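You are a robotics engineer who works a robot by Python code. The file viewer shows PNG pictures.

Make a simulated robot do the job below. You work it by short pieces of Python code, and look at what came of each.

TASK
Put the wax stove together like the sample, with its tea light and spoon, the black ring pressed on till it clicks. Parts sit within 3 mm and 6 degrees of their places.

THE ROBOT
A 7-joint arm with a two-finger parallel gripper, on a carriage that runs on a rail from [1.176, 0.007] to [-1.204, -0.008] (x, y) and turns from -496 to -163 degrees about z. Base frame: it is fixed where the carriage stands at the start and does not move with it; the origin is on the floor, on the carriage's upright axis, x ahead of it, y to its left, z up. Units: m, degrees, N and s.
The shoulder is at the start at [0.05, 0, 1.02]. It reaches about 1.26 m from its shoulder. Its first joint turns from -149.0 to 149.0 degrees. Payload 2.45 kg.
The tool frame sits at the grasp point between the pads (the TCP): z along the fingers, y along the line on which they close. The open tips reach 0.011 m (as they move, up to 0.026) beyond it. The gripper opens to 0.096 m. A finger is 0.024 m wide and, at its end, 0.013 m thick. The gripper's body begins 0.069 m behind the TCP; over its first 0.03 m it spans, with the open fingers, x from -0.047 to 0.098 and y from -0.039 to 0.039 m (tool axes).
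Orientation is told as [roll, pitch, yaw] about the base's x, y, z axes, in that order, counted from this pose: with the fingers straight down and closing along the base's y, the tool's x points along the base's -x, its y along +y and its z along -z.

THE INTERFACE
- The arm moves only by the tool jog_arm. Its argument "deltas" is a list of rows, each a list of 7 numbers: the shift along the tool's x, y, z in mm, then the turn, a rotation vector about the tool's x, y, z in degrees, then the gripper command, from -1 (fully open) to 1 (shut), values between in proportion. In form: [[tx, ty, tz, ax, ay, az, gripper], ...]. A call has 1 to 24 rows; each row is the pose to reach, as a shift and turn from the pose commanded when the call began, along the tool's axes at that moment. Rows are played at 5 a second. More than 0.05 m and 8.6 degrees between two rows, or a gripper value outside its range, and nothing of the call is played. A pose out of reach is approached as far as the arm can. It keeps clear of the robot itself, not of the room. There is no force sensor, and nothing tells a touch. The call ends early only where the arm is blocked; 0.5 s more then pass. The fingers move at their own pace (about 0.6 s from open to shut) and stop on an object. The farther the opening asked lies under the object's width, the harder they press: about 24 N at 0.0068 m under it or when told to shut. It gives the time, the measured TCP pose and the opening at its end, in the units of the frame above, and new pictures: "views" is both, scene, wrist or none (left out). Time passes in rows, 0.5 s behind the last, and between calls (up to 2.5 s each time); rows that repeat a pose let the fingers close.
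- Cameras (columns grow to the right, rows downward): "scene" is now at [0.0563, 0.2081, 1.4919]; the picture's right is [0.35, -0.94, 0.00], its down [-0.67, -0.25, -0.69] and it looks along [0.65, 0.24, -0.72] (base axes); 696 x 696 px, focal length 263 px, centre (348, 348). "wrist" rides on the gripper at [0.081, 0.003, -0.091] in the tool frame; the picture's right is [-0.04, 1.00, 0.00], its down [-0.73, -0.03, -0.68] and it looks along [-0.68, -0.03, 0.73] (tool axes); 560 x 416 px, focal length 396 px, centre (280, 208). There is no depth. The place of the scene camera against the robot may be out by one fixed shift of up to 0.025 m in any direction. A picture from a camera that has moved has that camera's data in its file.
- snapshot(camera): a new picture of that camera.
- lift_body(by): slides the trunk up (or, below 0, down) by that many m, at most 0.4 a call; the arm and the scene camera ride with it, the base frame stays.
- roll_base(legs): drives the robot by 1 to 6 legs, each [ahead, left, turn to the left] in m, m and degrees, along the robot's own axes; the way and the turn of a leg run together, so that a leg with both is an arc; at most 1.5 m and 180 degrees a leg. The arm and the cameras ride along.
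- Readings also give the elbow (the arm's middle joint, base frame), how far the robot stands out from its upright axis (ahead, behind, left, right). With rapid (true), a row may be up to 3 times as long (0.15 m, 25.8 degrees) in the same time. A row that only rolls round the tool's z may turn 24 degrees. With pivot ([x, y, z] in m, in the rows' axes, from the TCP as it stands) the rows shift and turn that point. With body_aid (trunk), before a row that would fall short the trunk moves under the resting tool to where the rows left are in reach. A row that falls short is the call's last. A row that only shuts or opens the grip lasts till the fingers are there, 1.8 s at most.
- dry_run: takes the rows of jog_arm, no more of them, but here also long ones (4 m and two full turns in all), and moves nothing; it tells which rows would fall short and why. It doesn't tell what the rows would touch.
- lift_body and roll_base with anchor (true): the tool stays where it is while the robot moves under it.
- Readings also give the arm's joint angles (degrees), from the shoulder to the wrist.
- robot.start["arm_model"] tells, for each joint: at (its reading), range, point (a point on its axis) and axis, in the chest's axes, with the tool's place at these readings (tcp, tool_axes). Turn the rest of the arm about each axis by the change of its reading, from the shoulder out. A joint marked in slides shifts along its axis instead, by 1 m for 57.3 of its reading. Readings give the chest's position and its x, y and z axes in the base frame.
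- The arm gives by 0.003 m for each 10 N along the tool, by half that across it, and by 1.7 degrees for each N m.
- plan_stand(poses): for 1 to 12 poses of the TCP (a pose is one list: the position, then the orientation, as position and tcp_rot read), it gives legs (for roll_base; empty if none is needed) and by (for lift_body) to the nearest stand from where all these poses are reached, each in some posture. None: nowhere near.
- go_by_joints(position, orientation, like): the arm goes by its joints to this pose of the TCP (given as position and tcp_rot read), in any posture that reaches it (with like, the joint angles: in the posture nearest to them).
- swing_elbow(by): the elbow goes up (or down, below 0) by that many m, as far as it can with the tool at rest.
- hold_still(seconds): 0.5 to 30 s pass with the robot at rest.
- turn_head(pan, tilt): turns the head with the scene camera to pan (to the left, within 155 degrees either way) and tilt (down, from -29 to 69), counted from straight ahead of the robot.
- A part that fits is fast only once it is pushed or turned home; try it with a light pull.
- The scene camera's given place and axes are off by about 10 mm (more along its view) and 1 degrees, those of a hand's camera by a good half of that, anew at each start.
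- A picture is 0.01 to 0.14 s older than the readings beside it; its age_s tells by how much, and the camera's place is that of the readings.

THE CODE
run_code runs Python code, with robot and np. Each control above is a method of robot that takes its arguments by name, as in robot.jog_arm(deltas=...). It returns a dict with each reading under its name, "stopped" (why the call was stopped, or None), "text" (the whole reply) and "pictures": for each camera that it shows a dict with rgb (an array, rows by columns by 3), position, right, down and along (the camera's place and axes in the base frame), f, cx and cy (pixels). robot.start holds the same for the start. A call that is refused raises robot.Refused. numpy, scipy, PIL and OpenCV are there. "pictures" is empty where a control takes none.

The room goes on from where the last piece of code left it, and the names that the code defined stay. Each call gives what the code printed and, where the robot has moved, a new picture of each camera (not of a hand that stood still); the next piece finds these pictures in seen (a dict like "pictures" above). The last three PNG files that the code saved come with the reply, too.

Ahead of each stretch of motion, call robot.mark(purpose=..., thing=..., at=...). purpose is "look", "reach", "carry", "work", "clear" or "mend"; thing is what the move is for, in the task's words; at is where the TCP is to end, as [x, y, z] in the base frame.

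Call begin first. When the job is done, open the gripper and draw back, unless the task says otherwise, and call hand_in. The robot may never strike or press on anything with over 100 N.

Request:
begin()

```text
The code runs in /workdir/runs/start0.
clock: 0.0
position: [0.7464, 0.1453, 1.0612]
tcp_rot: [-0.1, 0.0, 0.0]
opening: 0.0959
joint angles: [-11.8, 109.9, 8.5, 8.5, 0.0, -109.9, 11.8]
elbow: [0.6564, 0.1278, 1.2414]
trunk travel left (down, up): [-0.525, 0.185]
robot x, y, heading: [0.0017, 0.0015, 0.1]
stands out: [1.387, 1.414, 0.327, 0.218]
chest position: [0.0008, -0.0001, 1.0206]
chest axes: [[1.0, 0.0, 0.0], [0.0, 1.0, 0.0], [0.0, 0.0, 1.0]]
head pan, tilt: [20.6, 46.1]
at 0 s; pictures: scene, wrist
```

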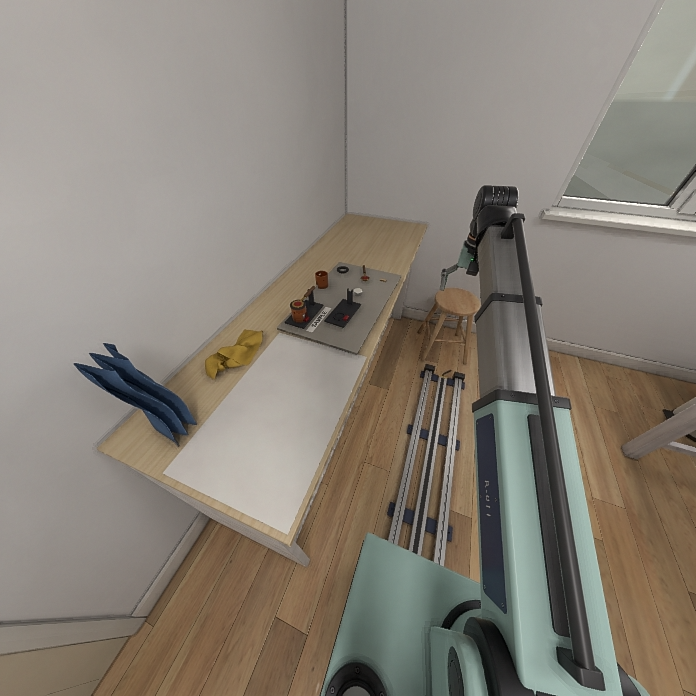

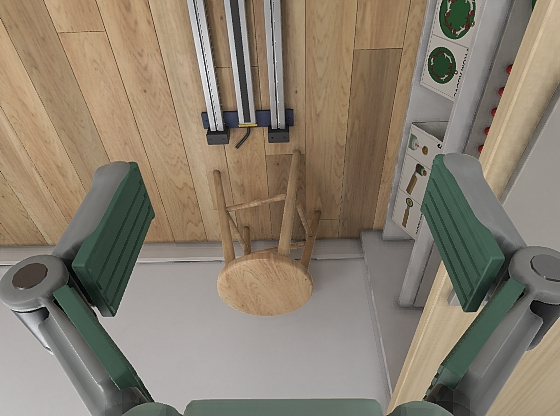

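```python
import json
from PIL import Image
s=robot.start
for k,v in s.items():
    if k=='pictures':
        for c,p in v.items():
            print(c,{a:(b if a!='rgb' else b.shape) for a,b in p.items()})
    else: print(k,v)
im=Image.fromarray(s['pictures']['scene']['rgb'])
im.crop((260,240,420,370)).resize((1280,1040),Image.LANCZOS).save('a.png')
```

```text
stopped None
text clock: 0.0
position: [0.7464, 0.1453, 1.0612]
tcp_rot: [-0.1, 0.0, 0.0]
opening: 0.0959
joint angles: [-11.8, 109.9, 8.5, 8.5, 0.0, -109.9, 11.8]
elbow: [0.6564, 0.1278, 1.2414]
trunk travel left (down, up): [-0.525, 0.185]
robot x, y, heading: [0.0017, 0.0015, 0.1]
stands out: [1.387, 1.414, 0.327, 0.218]
chest position: [0.0008, -0.0001, 1.0206]
chest axes: [[1.0, 0.0, 0.0], [0.0, 1.0, 0.0], [0.0, 0.0, 1.0]]
head pan, tilt: [20.6, 46.1]
clock 0.0
position [0.7464, 0.1453, 1.0612]
tcp_rot [-0.1, 0.0, 0.0]
opening 0.0959
joint angles [-11.8, 109.9, 8.5, 8.5, 0.0, -109.9, 11.8]
elbow [0.6564, 0.1278, 1.2414]
trunk travel left (down, up) [-0.525, 0.185]
robot x, y, heading [0.0017, 0.0015, 0.1]
stands out [1.387, 1.414, 0.327, 0.218]
chest position [0.0008, -0.0001, 1.0206]
chest axes [[1.0, 0.0, 0.0], [0.0, 1.0, 0.0], [0.0, 0.0, 1.0]]
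head pan, tilt [20.6, 46.1]
scene {'position': array([0.0563, 0.2081, 1.4919]), 'right': array([ 0.3518, -0.9361,  0.    ]), 'down': array([-0.6747, -0.2536, -0.6931]), 'along': array([ 0.6488,  0.2439, -0.7208]), 'f': 262.6, 'cx': 348.0, 'cy': 348.0, 'age_s': 0.112, 'rgb': (696, 696, 3)}
wrist {'position': array([0.6654, 0.1479, 1.1514]), 'right': array([ 0.0419,  0.9991, -0.001 ]), 'down': array([ 0.7324, -0.0301,  0.6803]), 'along': array([ 0.6796, -0.0293, -0.733 ]), 'f': 396.2, 'cx': 280.0, 'cy': 208.0, 'age_s': 0.093, 'rgb': (416, 560, 3)}
arm_model {'at': [-11.78, 109.9, 8.52, 8.52, 0.0, -109.9, 11.78], 'range': [[-147.0, 147.0], [38.0, 138.0], [0.0, 17.0], [0.0, 17.0], [-164.0, 164.0], [-115.0, 115.0], [-172.0, 172.0]], 'point': [[0.05, 0.0, -0.13], [0.05, 0.0, 0.0], [0.4998, 0.0938, 0.1663], [0.655, 0.1262, 0.2237], [0.655, 0.1262, 0.2237], [0.7471, 0.1454, 0.2578], [0.7471, 0.1454, 0.1928]], 'axis': [[0.0, 0.0, -1.0], [0.2042, -0.9789, 0.0], [0.9205, 0.192, 0.3404], [0.9205, 0.192, 0.3404], [0.9205, 0.192, 0.3404], [0.2042, -0.9789, 0.0], [0.0, 0.0, -1.0]], 'slides': [False, False, True, True, False, False, False], 'tcp': [0.7471, 0.1454, 0.0412], 'tool_axes': [[-1.0, 0.0, 0.0], [0.0, 1.0, 0.0], [0.0, 0.0, -1.0]]}
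at 0 s; pictures: a.png
```

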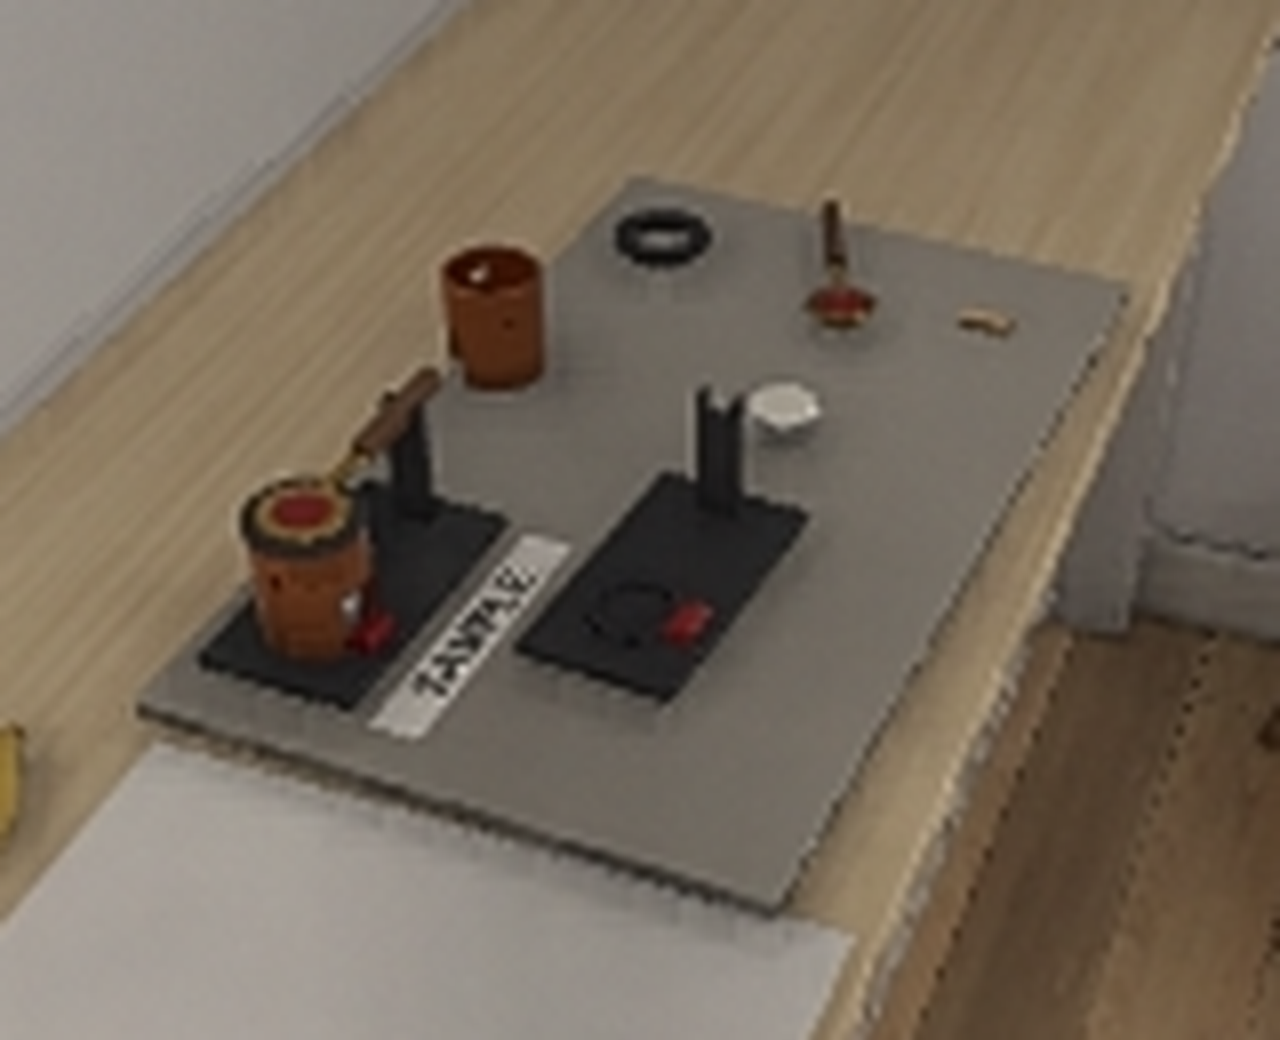

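```python
import cv2, pickle
from scipy.spatial.transform import Rotation as Rot
P={}
P['s0']=robot.start['pictures']['scene']; P['w0']=robot.start['pictures']['wrist']
def ray(p,u,v):
    d=np.array(p['along'])+np.array(p['right'])*(u-p['cx'])/p['f']+np.array(p['down'])*(v-p['cy'])/p['f']
    return np.array(p['position']),d/np.linalg.norm(d)
def onz(p,u,v,z):
    o,d=ray(p,u,v); return o+d*(z-o[2])/d[2]
def proj(p,X):
    X=np.atleast_2d(X)-np.array(p['position'])
    w=X@np.array(p['along'])
    return np.stack([p['cx']+p['f']*(X@np.array(p['right']))/w,p['cy']+p['f']*(X@np.array(p['down']))/w],-1)
def tri(obs):
    A=np.zeros((3,3));b=np.zeros(3)
    for p,u,v in obs:
        o,d=ray(p,u,v);M=np.eye(3)-np.outer(d,d);A+=M;b+=M@o
    X=np.linalg.solve(A,b)
    return X,[np.round(proj(p,X)[0]-[u,v],1) for p,u,v in obs]
def crop(p,box,k,name):
    Image.fromarray(p['rgb']).crop(box).resize(((box[2]-box[0])*k,(box[3]-box[1])*k),Image.BICUBIC).save(name)
np.set_printoptions(precision=4,suppress=True)
for n,(u,v) in dict(base=(343,314),tea=(358,291),ring=(343,270),spoon=(365,278),cyl=(322,286),sample=(298,320)).items():
    print(n,onz(P['s0'],u,v,0.75))
robot.mark(purpose='reach',thing='working stand at the wax stove parts',at=[1.246,0.148,1.061])
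r=robot.roll_base(legs=[[0.5,0,0]])
print(r['text'])
P['s1']=r['pictures']['scene']
```

```text
base [0.9139 0.5544 0.75  ]
tea [1.1082 0.5506 0.75  ]
ring [1.2702 0.6937 0.75  ]
spoon [1.2347 0.5554 0.75  ]
cyl [1.086 0.736 0.75 ]
sample [0.8061 0.7232 0.75  ]
clock: 3.1
position: [1.2435, 0.147, 1.0611]
tcp_rot: [0.0, 0.0, -0.2]
opening: 0.0959
joint angles: [-11.8, 109.9, 8.5, 8.5, 0.0, -109.9, 11.8]
elbow: [1.1516, 0.1276, 1.2464]
trunk travel left (down, up): [-0.525, 0.185]
robot x, y, heading: [0.4954, 0.0017, -0.2]
stands out: [0.891, 1.911, 0.327, 0.219]
chest position: [0.4964, 0.0017, 1.0198]
chest axes: [[1.0, -0.0031, -0.0001], [0.0031, 1.0, 0.0], [0.0001, 0.0, 1.0]]
head pan, tilt: [20.6, 46.1]
at 3 s; pictures: scene, wrist
```

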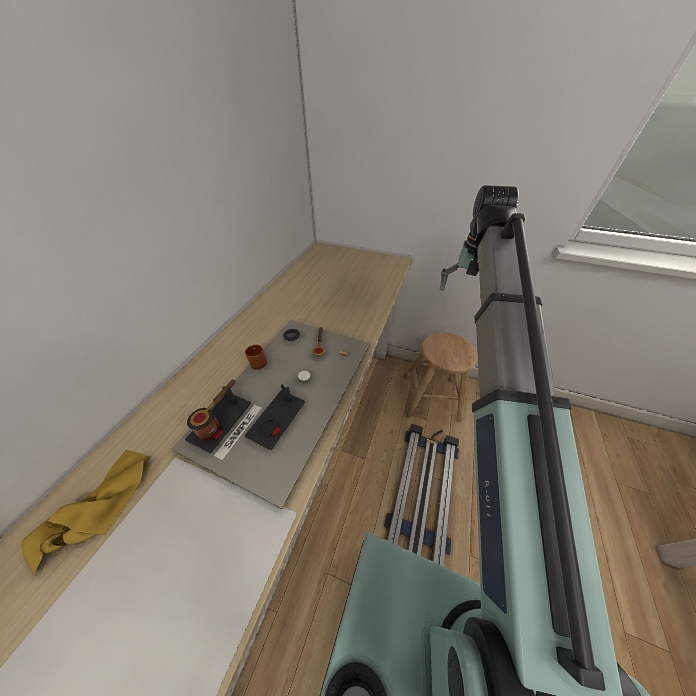

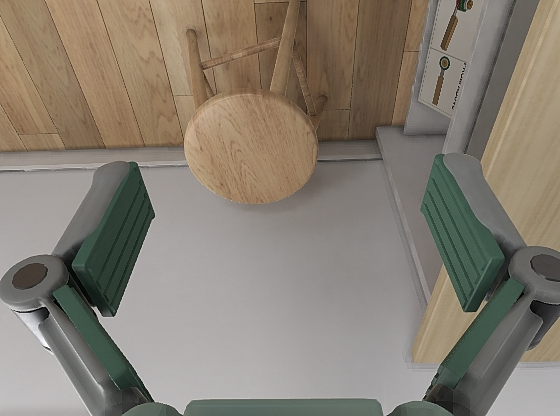

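```python
P['w1']=seen['wrist']
crop(P['s1'],(165,310,380,515),6,'a.png')
crop(P['s1'],(180,370,310,465),10,'b.png')
crop(P['s1'],(235,315,365,395),10,'c.png')
print({k:v for k,v in P['s1'].items() if k!='rgb'})
```

```text
{'position': array([0.5537, 0.2109, 1.4918]), 'right': array([ 0.3489, -0.9372,  0.    ]), 'down': array([-0.6756, -0.2515, -0.6931]), 'along': array([ 0.6495,  0.2418, -0.7209]), 'f': 262.6, 'cx': 348.0, 'cy': 348.0, 'age_s': 0.112}
at 3 s; pictures: a.png, b.png, c.png
```

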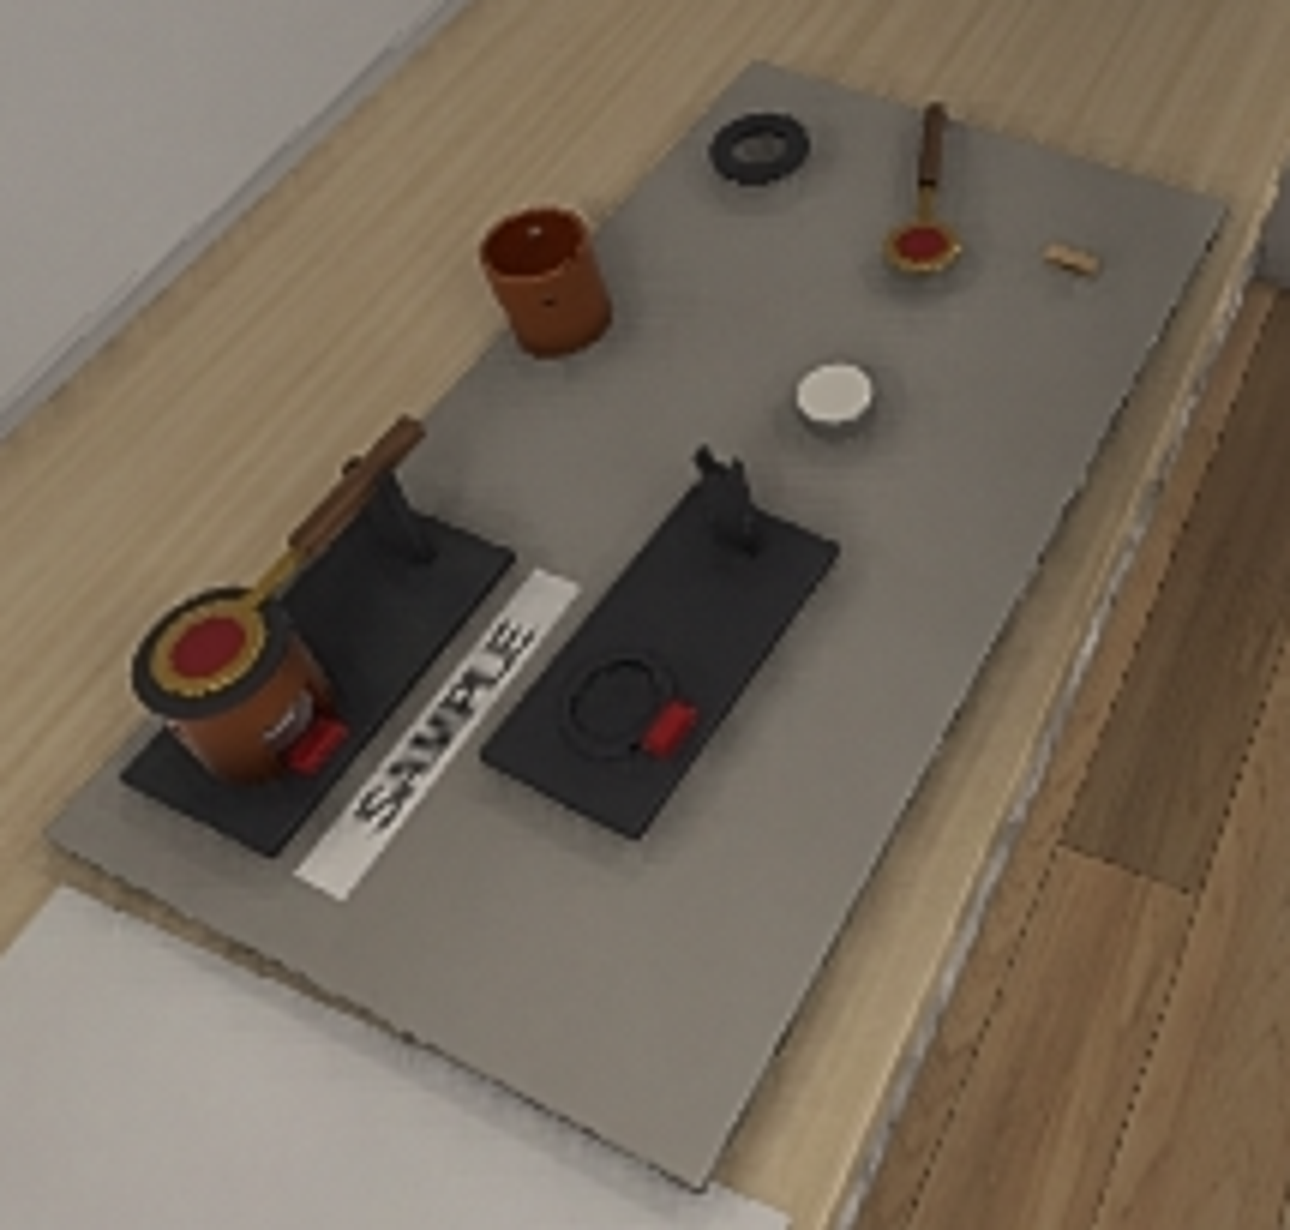

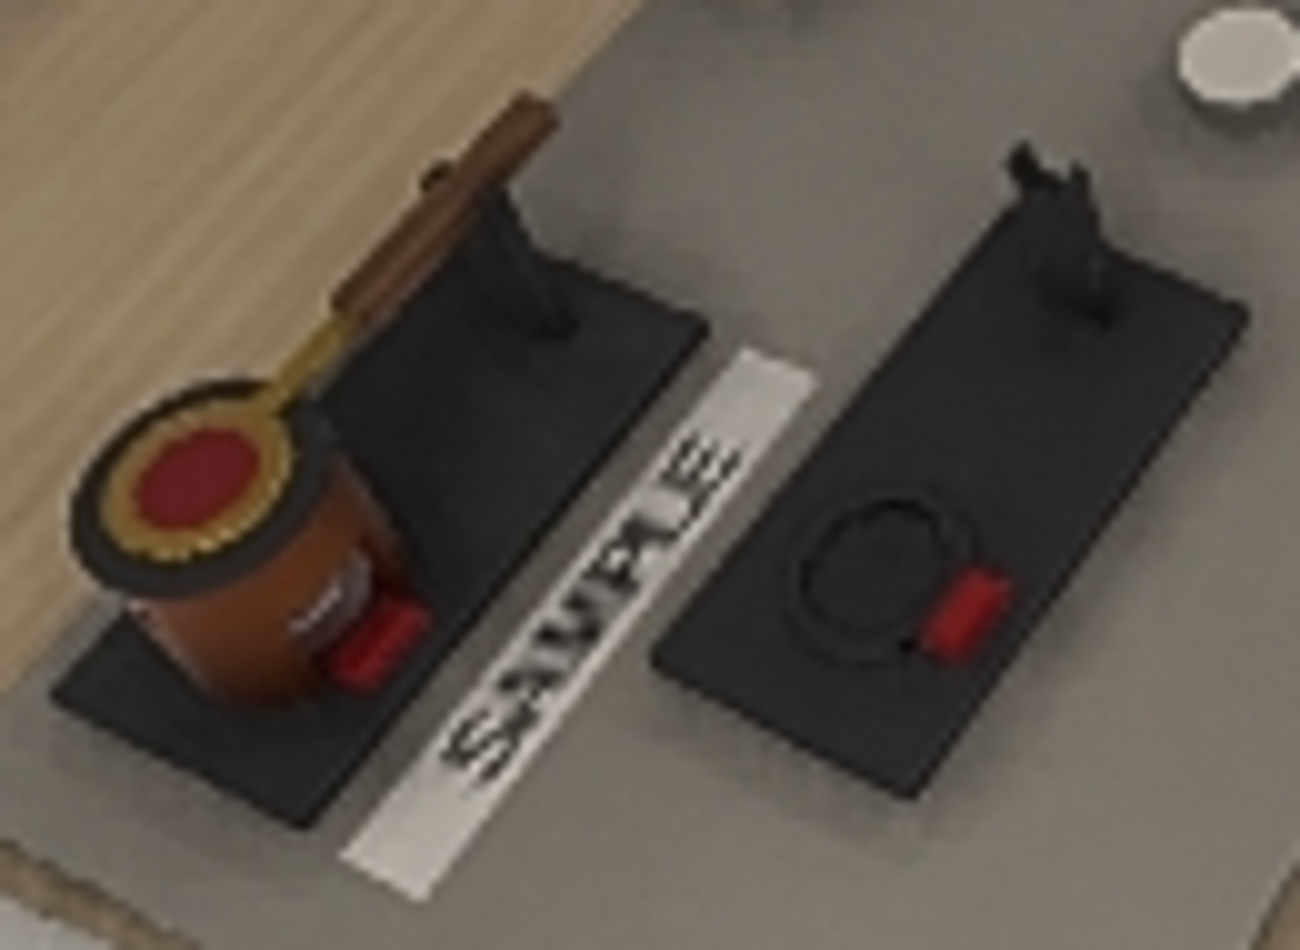

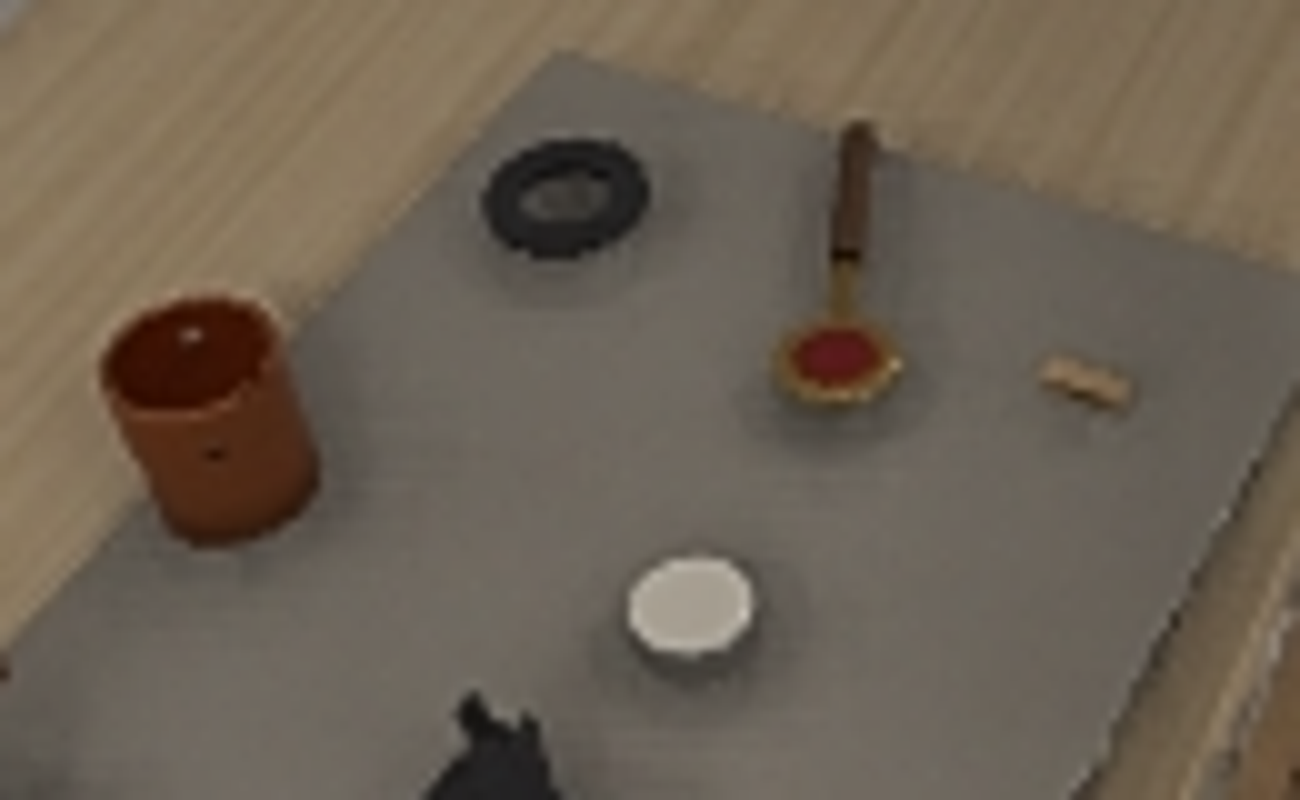

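```python
def a0(x,y): return (P['s0'],260+x/8,240+y/8)
def a1(x,y): return (P['s1'],165+x/6,310+y/6)
pts=dict(matFL=((635,176),(757,60)),matFR=((1130,288),(1228,207)),matNR=((778,910),(702,1188)),matNL=((138,705),(45,832)),
 tea=((785,405),(834,394)),ring=((663,235),(759,147)),bowl=((841,302),(922,245)),hend=((830,204),(935,107)),cyltop=((493,270),(537,243)),
 dowel=((986,322),(1071,259)),key=((688,618),(670,726)),seat=((632,612),(620,706)),bNL=((516,645),(482,752)),bNR=((667,698),(637,833)),bFR=((810,513),(840,545)),
 sbowl=((303,510),(208,646)),shend=((432,374),(412,424)),fork=((720,395),(720,460)))
for n,(a,b) in pts.items(): print(n,*tri([a0(*a),a1(*b)]))
```

```text
matFL [1.2188 0.6945 0.8243] [array([-0.4, -0.3]), array([0.5, 0.4])]
matFR [1.2006 0.3666 0.8214] [array([-0.5, -0.2]), array([0.6, 0.3])]
matNR [0.6409 0.3965 0.8271] [array([-0.7, -0.4]), array([1.1, 0.6])]
matNL [0.659  0.7245 0.8287] [array([-0.9, -0.7]), array([1.4, 0.9])]
tea [0.9746 0.5095 0.8476] [array([-0.6, -0.4]), array([0.9, 0.6])]
ring [1.1321 0.6417 0.8394] [array([-0.5, -0.4]), array([0.7, 0.5])]
bowl [1.0895 0.5141 0.8439] [array([-0.4, -0.3]), array([0.6, 0.4])]
hend [1.2028 0.558  0.8391] [array([-0.4, -0.3]), array([0.6, 0.4])]
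cyltop [0.9819 0.6817 0.8896] [array([-0.5, -0.4]), array([0.7, 0.6])]
dowel [1.1208 0.4356 0.8298] [array([-0.6, -0.3]), array([0.8, 0.4])]
key [0.7867 0.4933 0.8486] [array([-0.6, -0.4]), array([0.9, 0.5])]
seat [0.7902 0.5232 0.8407] [array([-0.5, -0.3]), array([0.6, 0.4])]
bNL [0.7516 0.5686 0.8374] [array([-0.6, -0.4]), array([0.9, 0.6])]
bNR [0.7456 0.4881 0.8332] [array([-0.6, -0.3]), array([0.8, 0.5])]
bFR [0.8999 0.4696 0.8381] [array([-0.6, -0.4]), array([0.9, 0.5])]
sbowl [0.729  0.6606 0.9094] [array([-0.7, -0.5]), array([1.1, 0.7])]
shend [0.8513 0.6538 0.9093] [array([-0.6, -0.5]), array([0.9, 0.6])]
fork [0.8831 0.5125 0.9094] [array([-0.5, -0.3]), array([0.7, 0.4])]
at 3 s; pictures: none, as the robot has not moved
```

```python
R0=np.diag([-1.,1,-1])
def Rof(rpy): return Rot.from_euler('xyz',rpy,degrees=True).as_matrix()@R0
def gof(w): return float(np.clip(1-2*w/0.096,-1,1))
ST=dict(r=r,w=0.096)
LOG=[]
def cur():
    r=ST['r']; return np.array(r['position']),Rof(r['tcp_rot'])
def rows_from(poses):
    p0,Rr=ST.get('cmd') or cur()
    rows=[]
    for p,Rm,w in poses:
        rows.append([*(Rr.T@(p-p0)*1000),*Rot.from_matrix(Rr.T@Rm).as_rotvec(degrees=True),gof(w)])
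    return [[float(x) for x in row] for row in rows]
def plan(wps,vmax=0.042,amax=8.0,blend=0.03,minrows=2,endslow=True):
    # wps: list of (pos, rpy, width); corners rounded; eased timing
    p0,Rr=ST.get('cmd') or cur()
    e0=Rot.from_matrix(Rr@R0.T).as_euler('xyz',degrees=True)
    K=[np.r_[p0,e0,ST['w']]]+[np.r_[p,e,w] for p,e,w in wps]
    K=np.array(K,float)
    def cost(d): return max(np.linalg.norm(d[:3])/vmax,np.linalg.norm(d[3:6])/amax,1e-6)
    pts=[K[0]]
    for i in range(1,len(K)-1):
        a,b,c=K[i-1],K[i],K[i+1]
        fa=min(0.45,blend/max(np.linalg.norm((b-a)[:3]),1e-6)); fc=min(0.45,blend/max(np.linalg.norm((c-b)[:3]),1e-6))
        A=b+(a-b)*fa; C=b+(c-b)*fc
        for t in np.linspace(0,1,12): pts.append((1-t)**2*A+2*t*(1-t)*b+t*t*C)
    pts.append(K[-1]); pts=np.array(pts)
    s=np.r_[0,np.cumsum([cost(d) for d in np.diff(pts,axis=0)])]
    L=s[-1]; n=max(minrows,int(np.ceil(L+2.0)))
    v=np.ones(n); 
    ramp=[0.35,0.75]
    for i,x in enumerate(ramp):
        if i<n: v[i]=min(v[i],x)
    for i,x in enumerate([0.25,0.65]):
        if i<n: v[n-1-i]=min(v[n-1-i],x)
    ss=np.cumsum(v)/v.sum()*L
    Q=np.stack([np.interp(ss,s,pts[:,j]) for j in range(7)],1)
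    return [(q[:3],Rof(q[3:6]),q[6]) for q in Q]
def play(poses,views='both',name=None,**kw):
    for i in range(0,len(poses),24):
        ch=poses[i:i+24]; last=i+24>=len(poses)
        r=robot.jog_arm(deltas=rows_from(ch),views=views if last else 'none',**kw)
        ST['r']=r; ST['w']=ch[-1][2]; ST['cmd']=(ch[-1][0].copy(),ch[-1][1].copy())
        if r['stopped']:
            ST['cmd']=None; print('STOPPED',r['text']); break
    print('t',r['clock'],'pos',r['position'],'rot',r['tcp_rot'],'open',r['opening'],'J',r['joint angles'],'cmd',poses[-1][0], 'chest z',r['chest position'][2])
    if name:
        for c,p in r['pictures'].items():
            p=dict(p); p['tcp']=np.array(r['position']); p['rot']=np.array(r['tcp_rot']); p['open']=r['opening']; P[c[0]+name]=p
    LOG.append((name,r['text']))
    return r
def dry(poses):
    for i in range(0,len(poses),24):
        print(robot.dry_run(deltas=rows_from(poses[i:i+24]))['text'])
ps=plan([([0.92,0.42,1.0],[0,0,84],0.07)])
print(len(ps)); dry(ps)
print(onz(P['s1'],315,243,0.82),onz(P['s1'],0,540,0.82))
```

```text
13
every row is in reach
[1.8795 0.9075 0.82  ] [0.3858 0.9222 0.82  ]
at 3 s; pictures: scene, wrist
```

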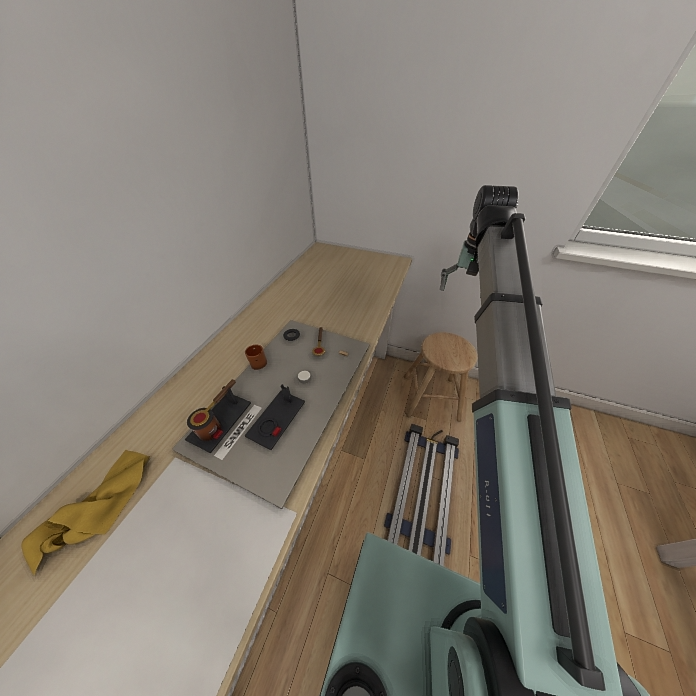

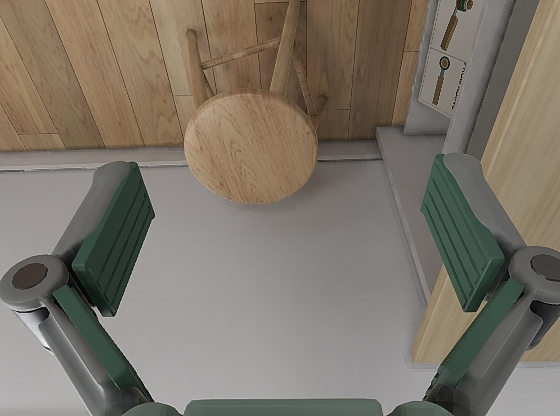

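```python
robot.mark(purpose='reach',thing='tea light',at=[0.975,0.51,0.845])
r=play(plan([([0.92,0.42,0.99],[0,0,84],0.096)]),name='2')
crop(P['w2'],(0,0,560,416),3,'a.png')
```

```text
t 6.3 pos [0.9213, 0.4194, 0.9901] rot [-0.1, -0.1, 83.9] open 0.0959 J [-48.2, 108.4, 3.7, 3.7, 0.0, -108.3, -35.8] cmd [0.92 0.42 0.99] chest z 1.0198
at 6 s; pictures: scene, wrist, a.png
```

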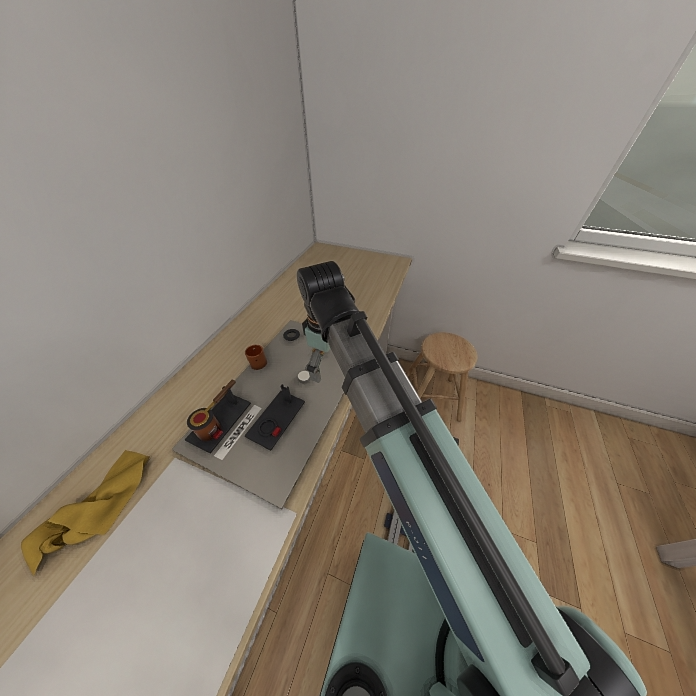

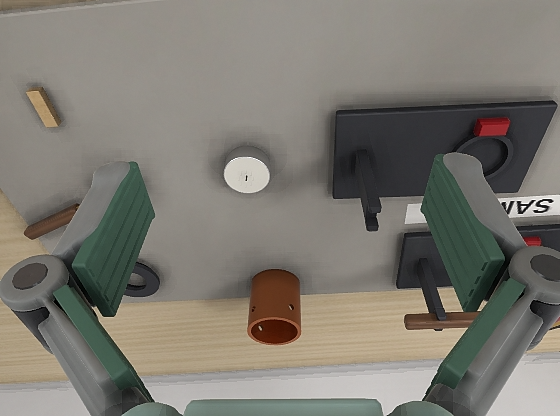

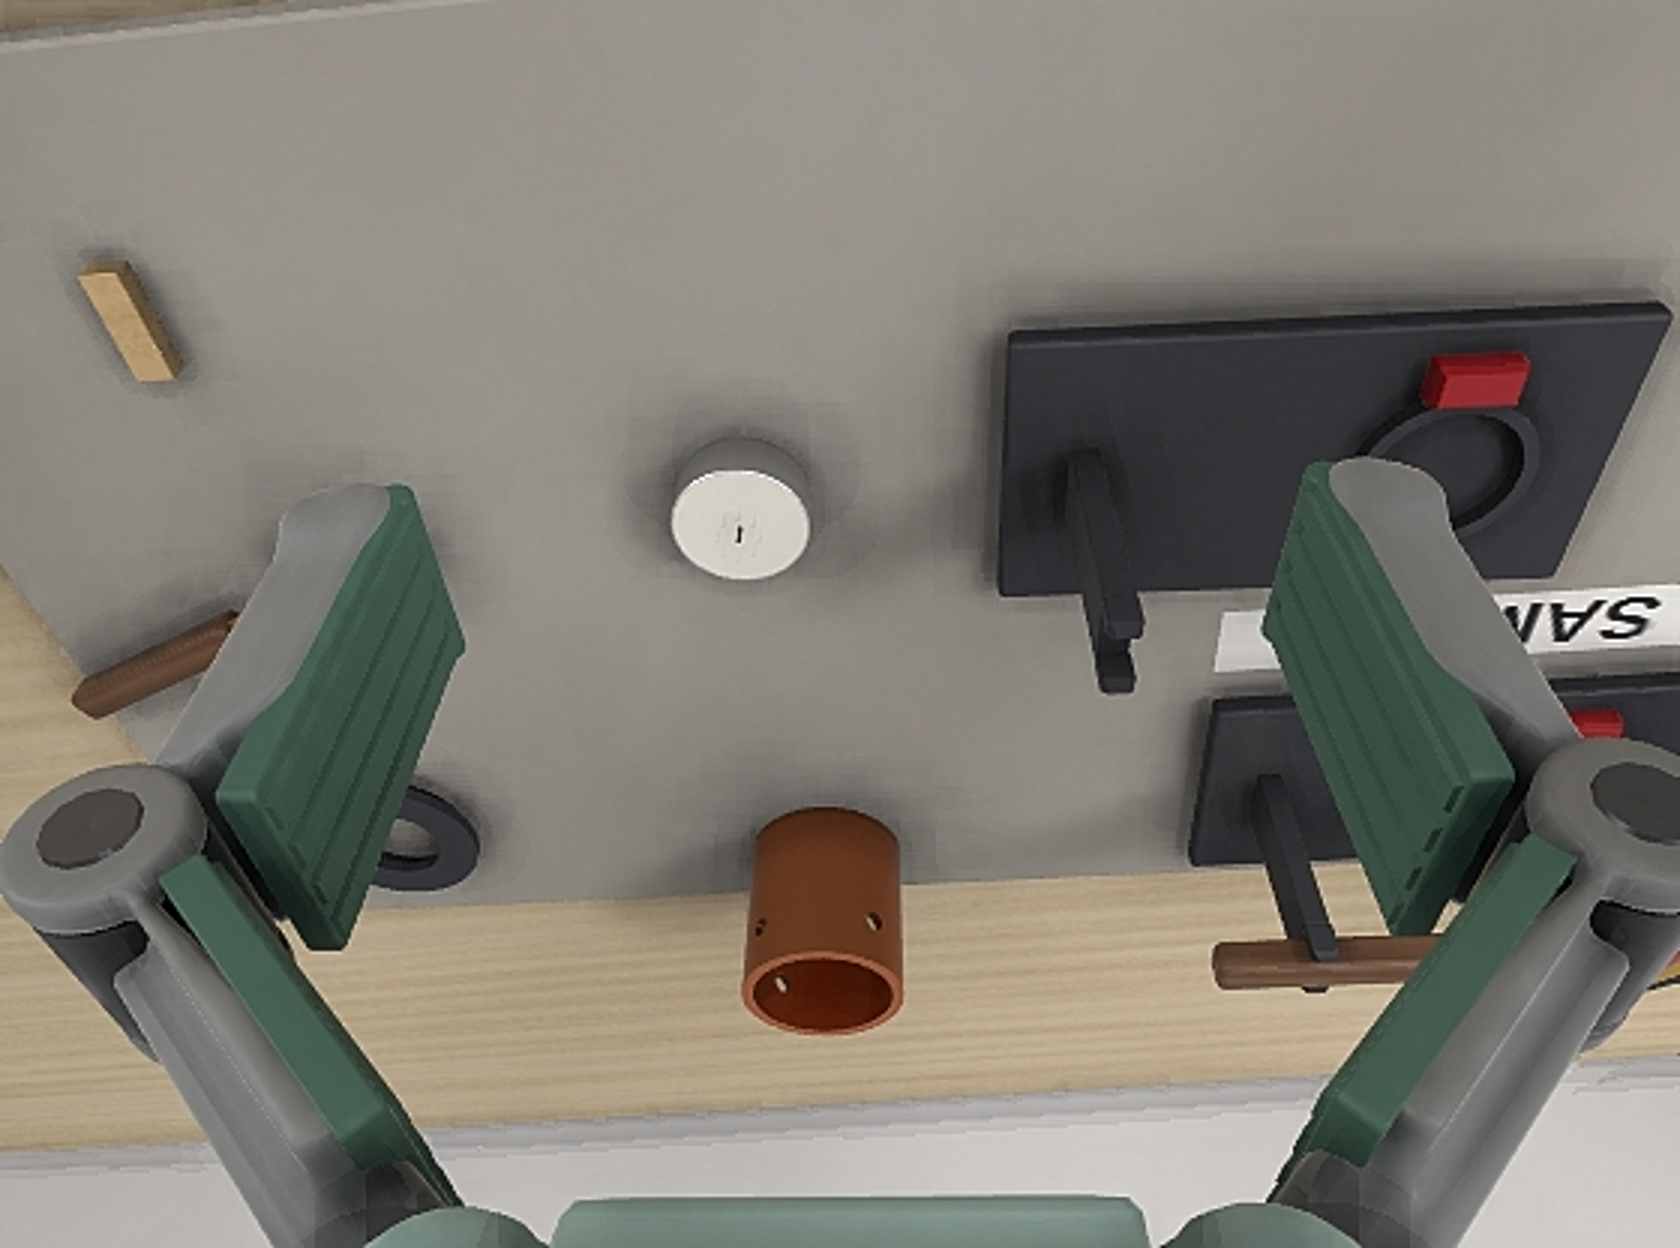

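```python
p=P['w2']; print({k:v for k,v in p.items() if k!='rgb'})
for n,(u,v,z) in dict(tea=(741,524,0.843),key=(1478,388,0.846),bFR=(1010,345,0.834),bNR=(1672,315,0.834),bFL=(1000,595,0.834),bNL=(1553,575,0.834),cyl=(823,993,0.89),dowel=(128,325,0.83)).items():
    print(n,[onz(p,u/3,v/3,z+dz) for dz in (-0.02,0,0.02)])
for n,(u,v) in dict(tea=(741,524),key=(1478,388),bFR=(1010,345),bNR=(1672,315),cyltop=(823,993),dowel=(128,325),hend=(88,703)).items():
    print(n,*tri([a0(*pts[n][0]),a1(*pts[n][1]),(p,u/3,v/3)]))
crop(P['w2'],(0,130,200,340),6,'a.png')
crop(P['w2'],(380,130,560,340),6,'b.png')
```

```text
{'position': array([0.9096, 0.3388, 1.0808]), 'right': array([-0.9891,  0.147 , -0.0027]), 'down': array([0.1059, 0.7249, 0.6806]), 'along': array([ 0.1021,  0.6729, -0.7326]), 'f': 396.2, 'cx': 280.0, 'cy': 208.0, 'age_s': 0.111, 'tcp': array([0.9213, 0.4194, 0.9901]), 'rot': array([-0.1, -0.1, 83.9]), 'open': 0.0959}
tea [array([0.9669, 0.5346, 0.823 ]), array([0.9625, 0.5194, 0.843 ]), array([0.958 , 0.5042, 0.863 ])]
key [array([0.7777, 0.517 , 0.826 ]), array([0.7881, 0.503 , 0.846 ]), array([0.7984, 0.489 , 0.866 ])]
bFR [array([0.8904, 0.4953, 0.814 ]), array([0.8918, 0.4836, 0.834 ]), array([0.8933, 0.4719, 0.854 ])]
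bNR [array([0.7288, 0.5107, 0.814 ]), array([0.7423, 0.4978, 0.834 ]), array([0.7559, 0.485 , 0.854 ])]
bFL [array([0.8976, 0.5791, 0.814 ]), array([0.8985, 0.561 , 0.834 ]), array([0.8994, 0.543 , 0.854 ])]
bNL [array([0.7361, 0.5947, 0.814 ]), array([0.7491, 0.5755, 0.834 ]), array([0.7621, 0.5564, 0.854 ])]
cyl [array([0.9699, 0.7011, 0.87  ]), array([0.9642, 0.6667, 0.89  ]), array([0.9585, 0.6323, 0.91  ])]
dowel [array([1.1101, 0.4596, 0.81  ]), array([1.0953, 0.4507, 0.83  ]), array([1.0805, 0.4418, 0.85  ])]
tea [0.9606 0.504  0.861 ] [array([-0.4, -1.1]), array([-0.1,  1.8]), array([-3.5, -1.5])]
key [0.7889 0.4962 0.8477] [array([-1.1, -0.7]), array([ 0.4, -0.4]), array([ 1.9, -7.3])]
bFR [0.8934 0.4691 0.8471] [array([-1. , -1.2]), array([-0.4,  0.7]), array([-1.4, -9.1])]
bNR [0.745  0.4899 0.8361] [array([-1.1, -0.9]), array([-0.1, -0. ]), array([ 1.2, -8.7])]
cyltop [0.9705 0.6739 0.8943] [array([-0.1,  0.2]), array([0.3, 2.7]), array([-5.6,  8.7])]
dowel [1.0801 0.429  0.861 ] [array([-0.9, -1.5]), array([-1.9,  3.1]), array([-19.1, -10. ])]
hend [1.1627 0.5448 0.8617] [array([-0.2, -0.2]), array([-1.2,  3.6]), array([-16.9,   6.7])]
at 6 s; pictures: a.png, b.png
```

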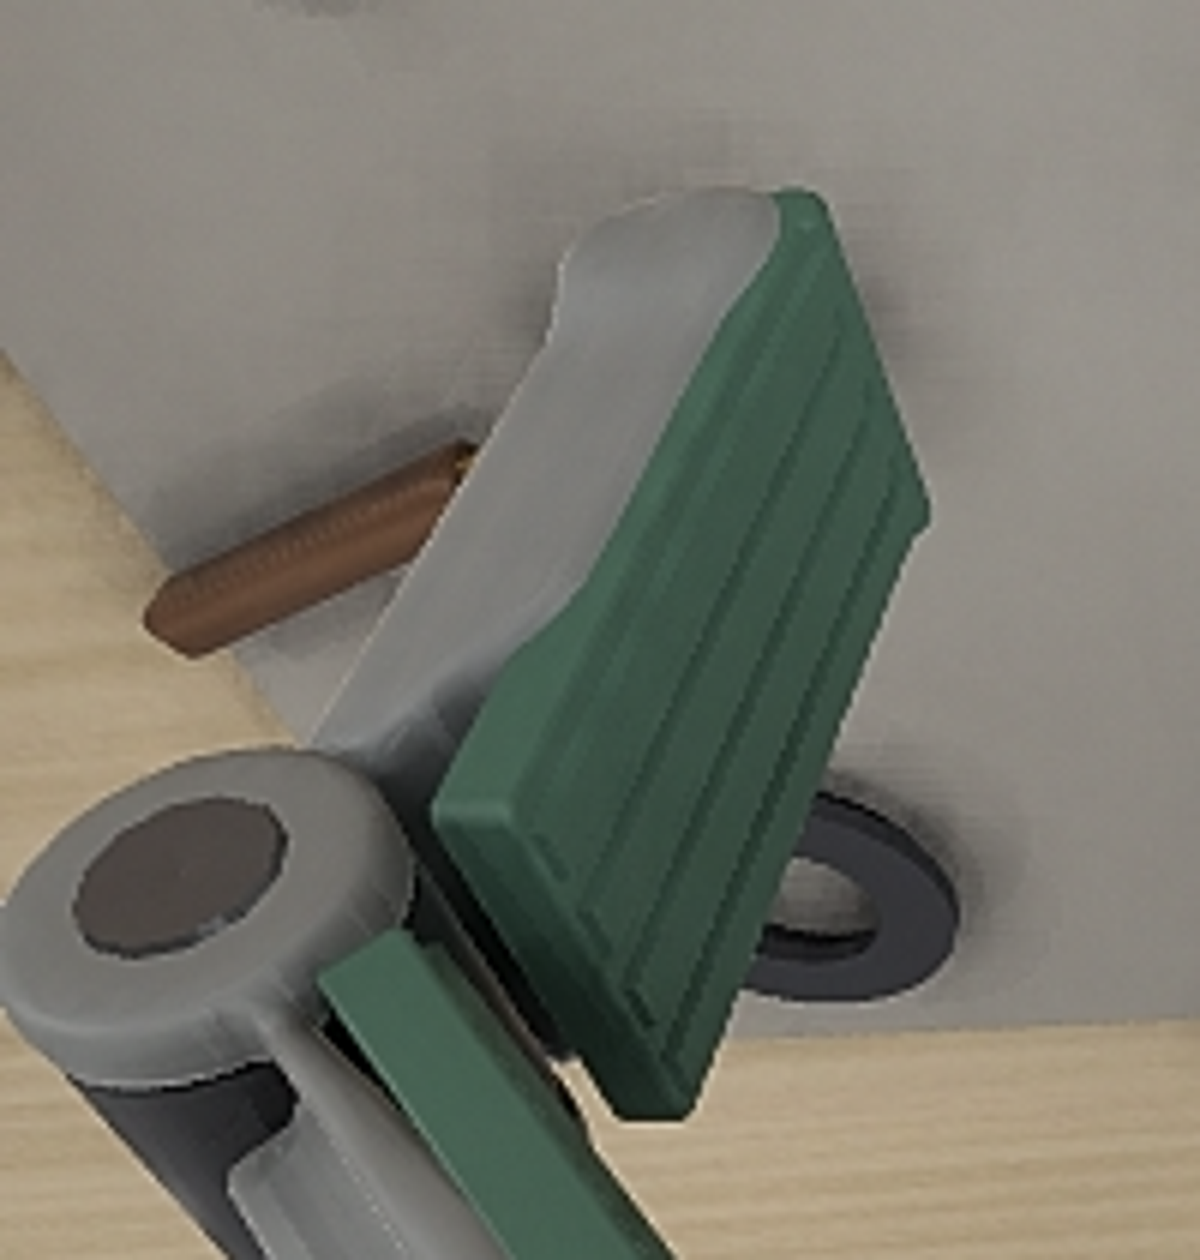

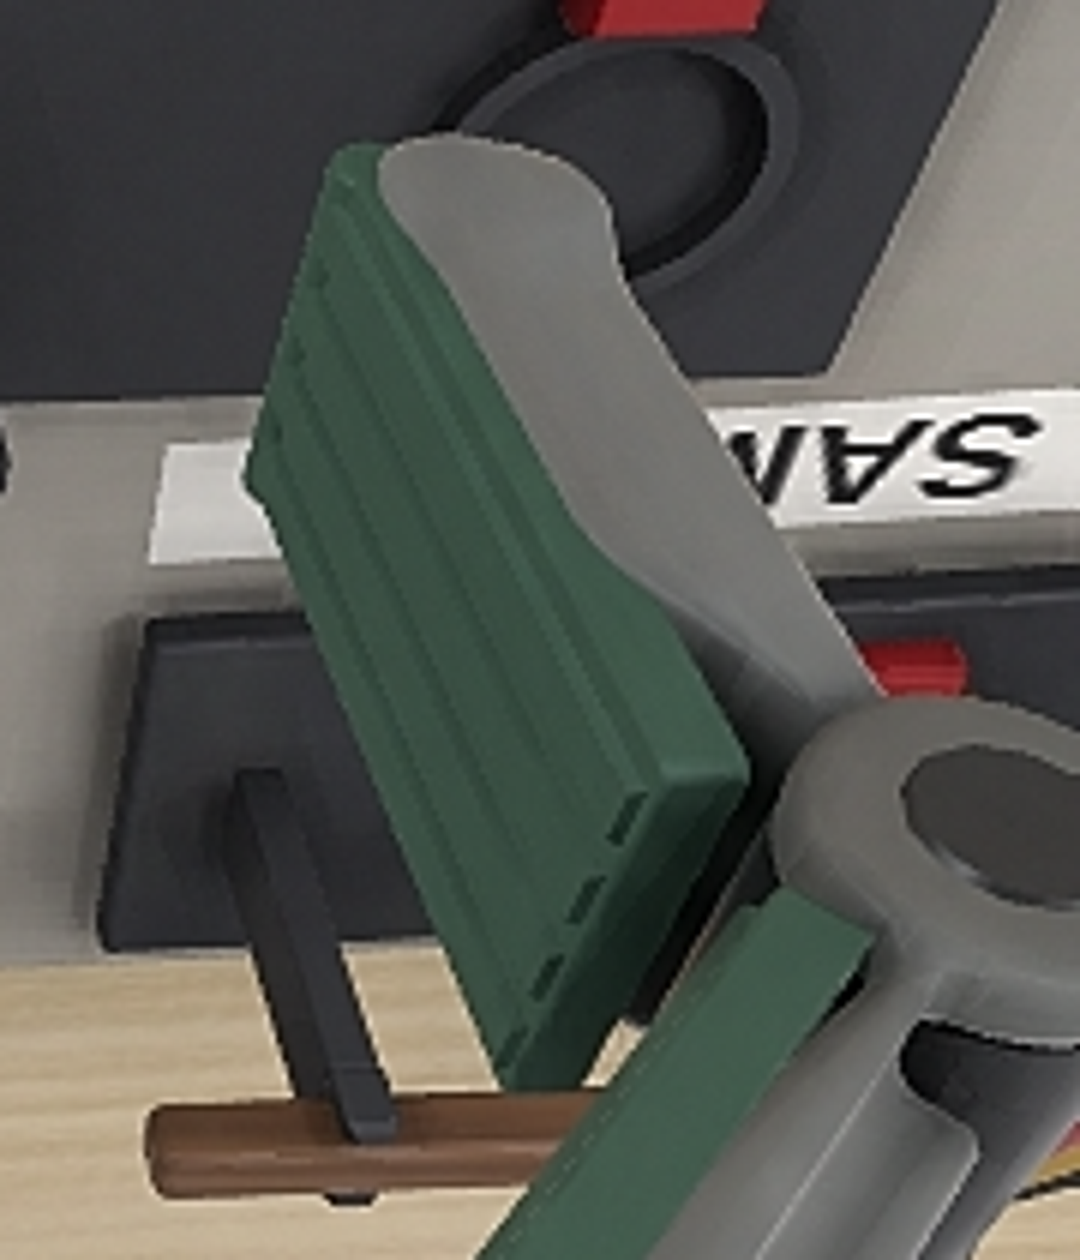

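```python
p=P['w2']; Rt=Rof(p['rot'])
Cn=Rt.T@(p['position']-p['tcp']); An=Rt.T@np.stack([p['right'],p['down'],p['along']],1)
print(Cn,An)
pt=dict(position=Cn,right=An[:,0],down=An[:,1],along=An[:,2],f=p['f'],cx=280,cy=208)
print(proj(pt,[[0.012,-0.048,0.011],[-0.012,-0.048,0.011],[0.012,0.048,0.011],[-0.012,0.048,0.011],[0,0,0]]))
print('seen',(822/6,130+192/6),(932/6,130+520/6),(380+335/6,130+150/6),(380+243/6,130+480/6))
r=play(plan([([0.966,0.525,0.89],[0,0,84],0.066)]),name='3')
crop(P['w3'],(0,0,560,416),3,'a.png')
```

```text
[ 0.0812  0.0029 -0.0908] [[-0.0411 -0.7332 -0.6787]
 [ 0.9991 -0.0295 -0.0287]
 [ 0.001  -0.6793  0.7338]]
[[125.8787 153.5755]
 [146.6764 209.921 ]
 [437.91   143.0257]
 [421.9525 201.7651]
 [281.6924 201.2889]]
seen (137.0, 162.0) (155.33333333333334, 216.66666666666669) (435.8333333333333, 155.0) (420.5, 210.0)
t 8.4 pos [0.9679, 0.5238, 0.8898] rot [0.1, 0.2, 83.9] open 0.0662 J [-51.3, 97.4, 6.2, 6.2, -0.1, -97.5, -32.8] cmd [0.966 0.525 0.89 ] chest z 1.0198
at 8 s; pictures: scene, wrist, a.png
```

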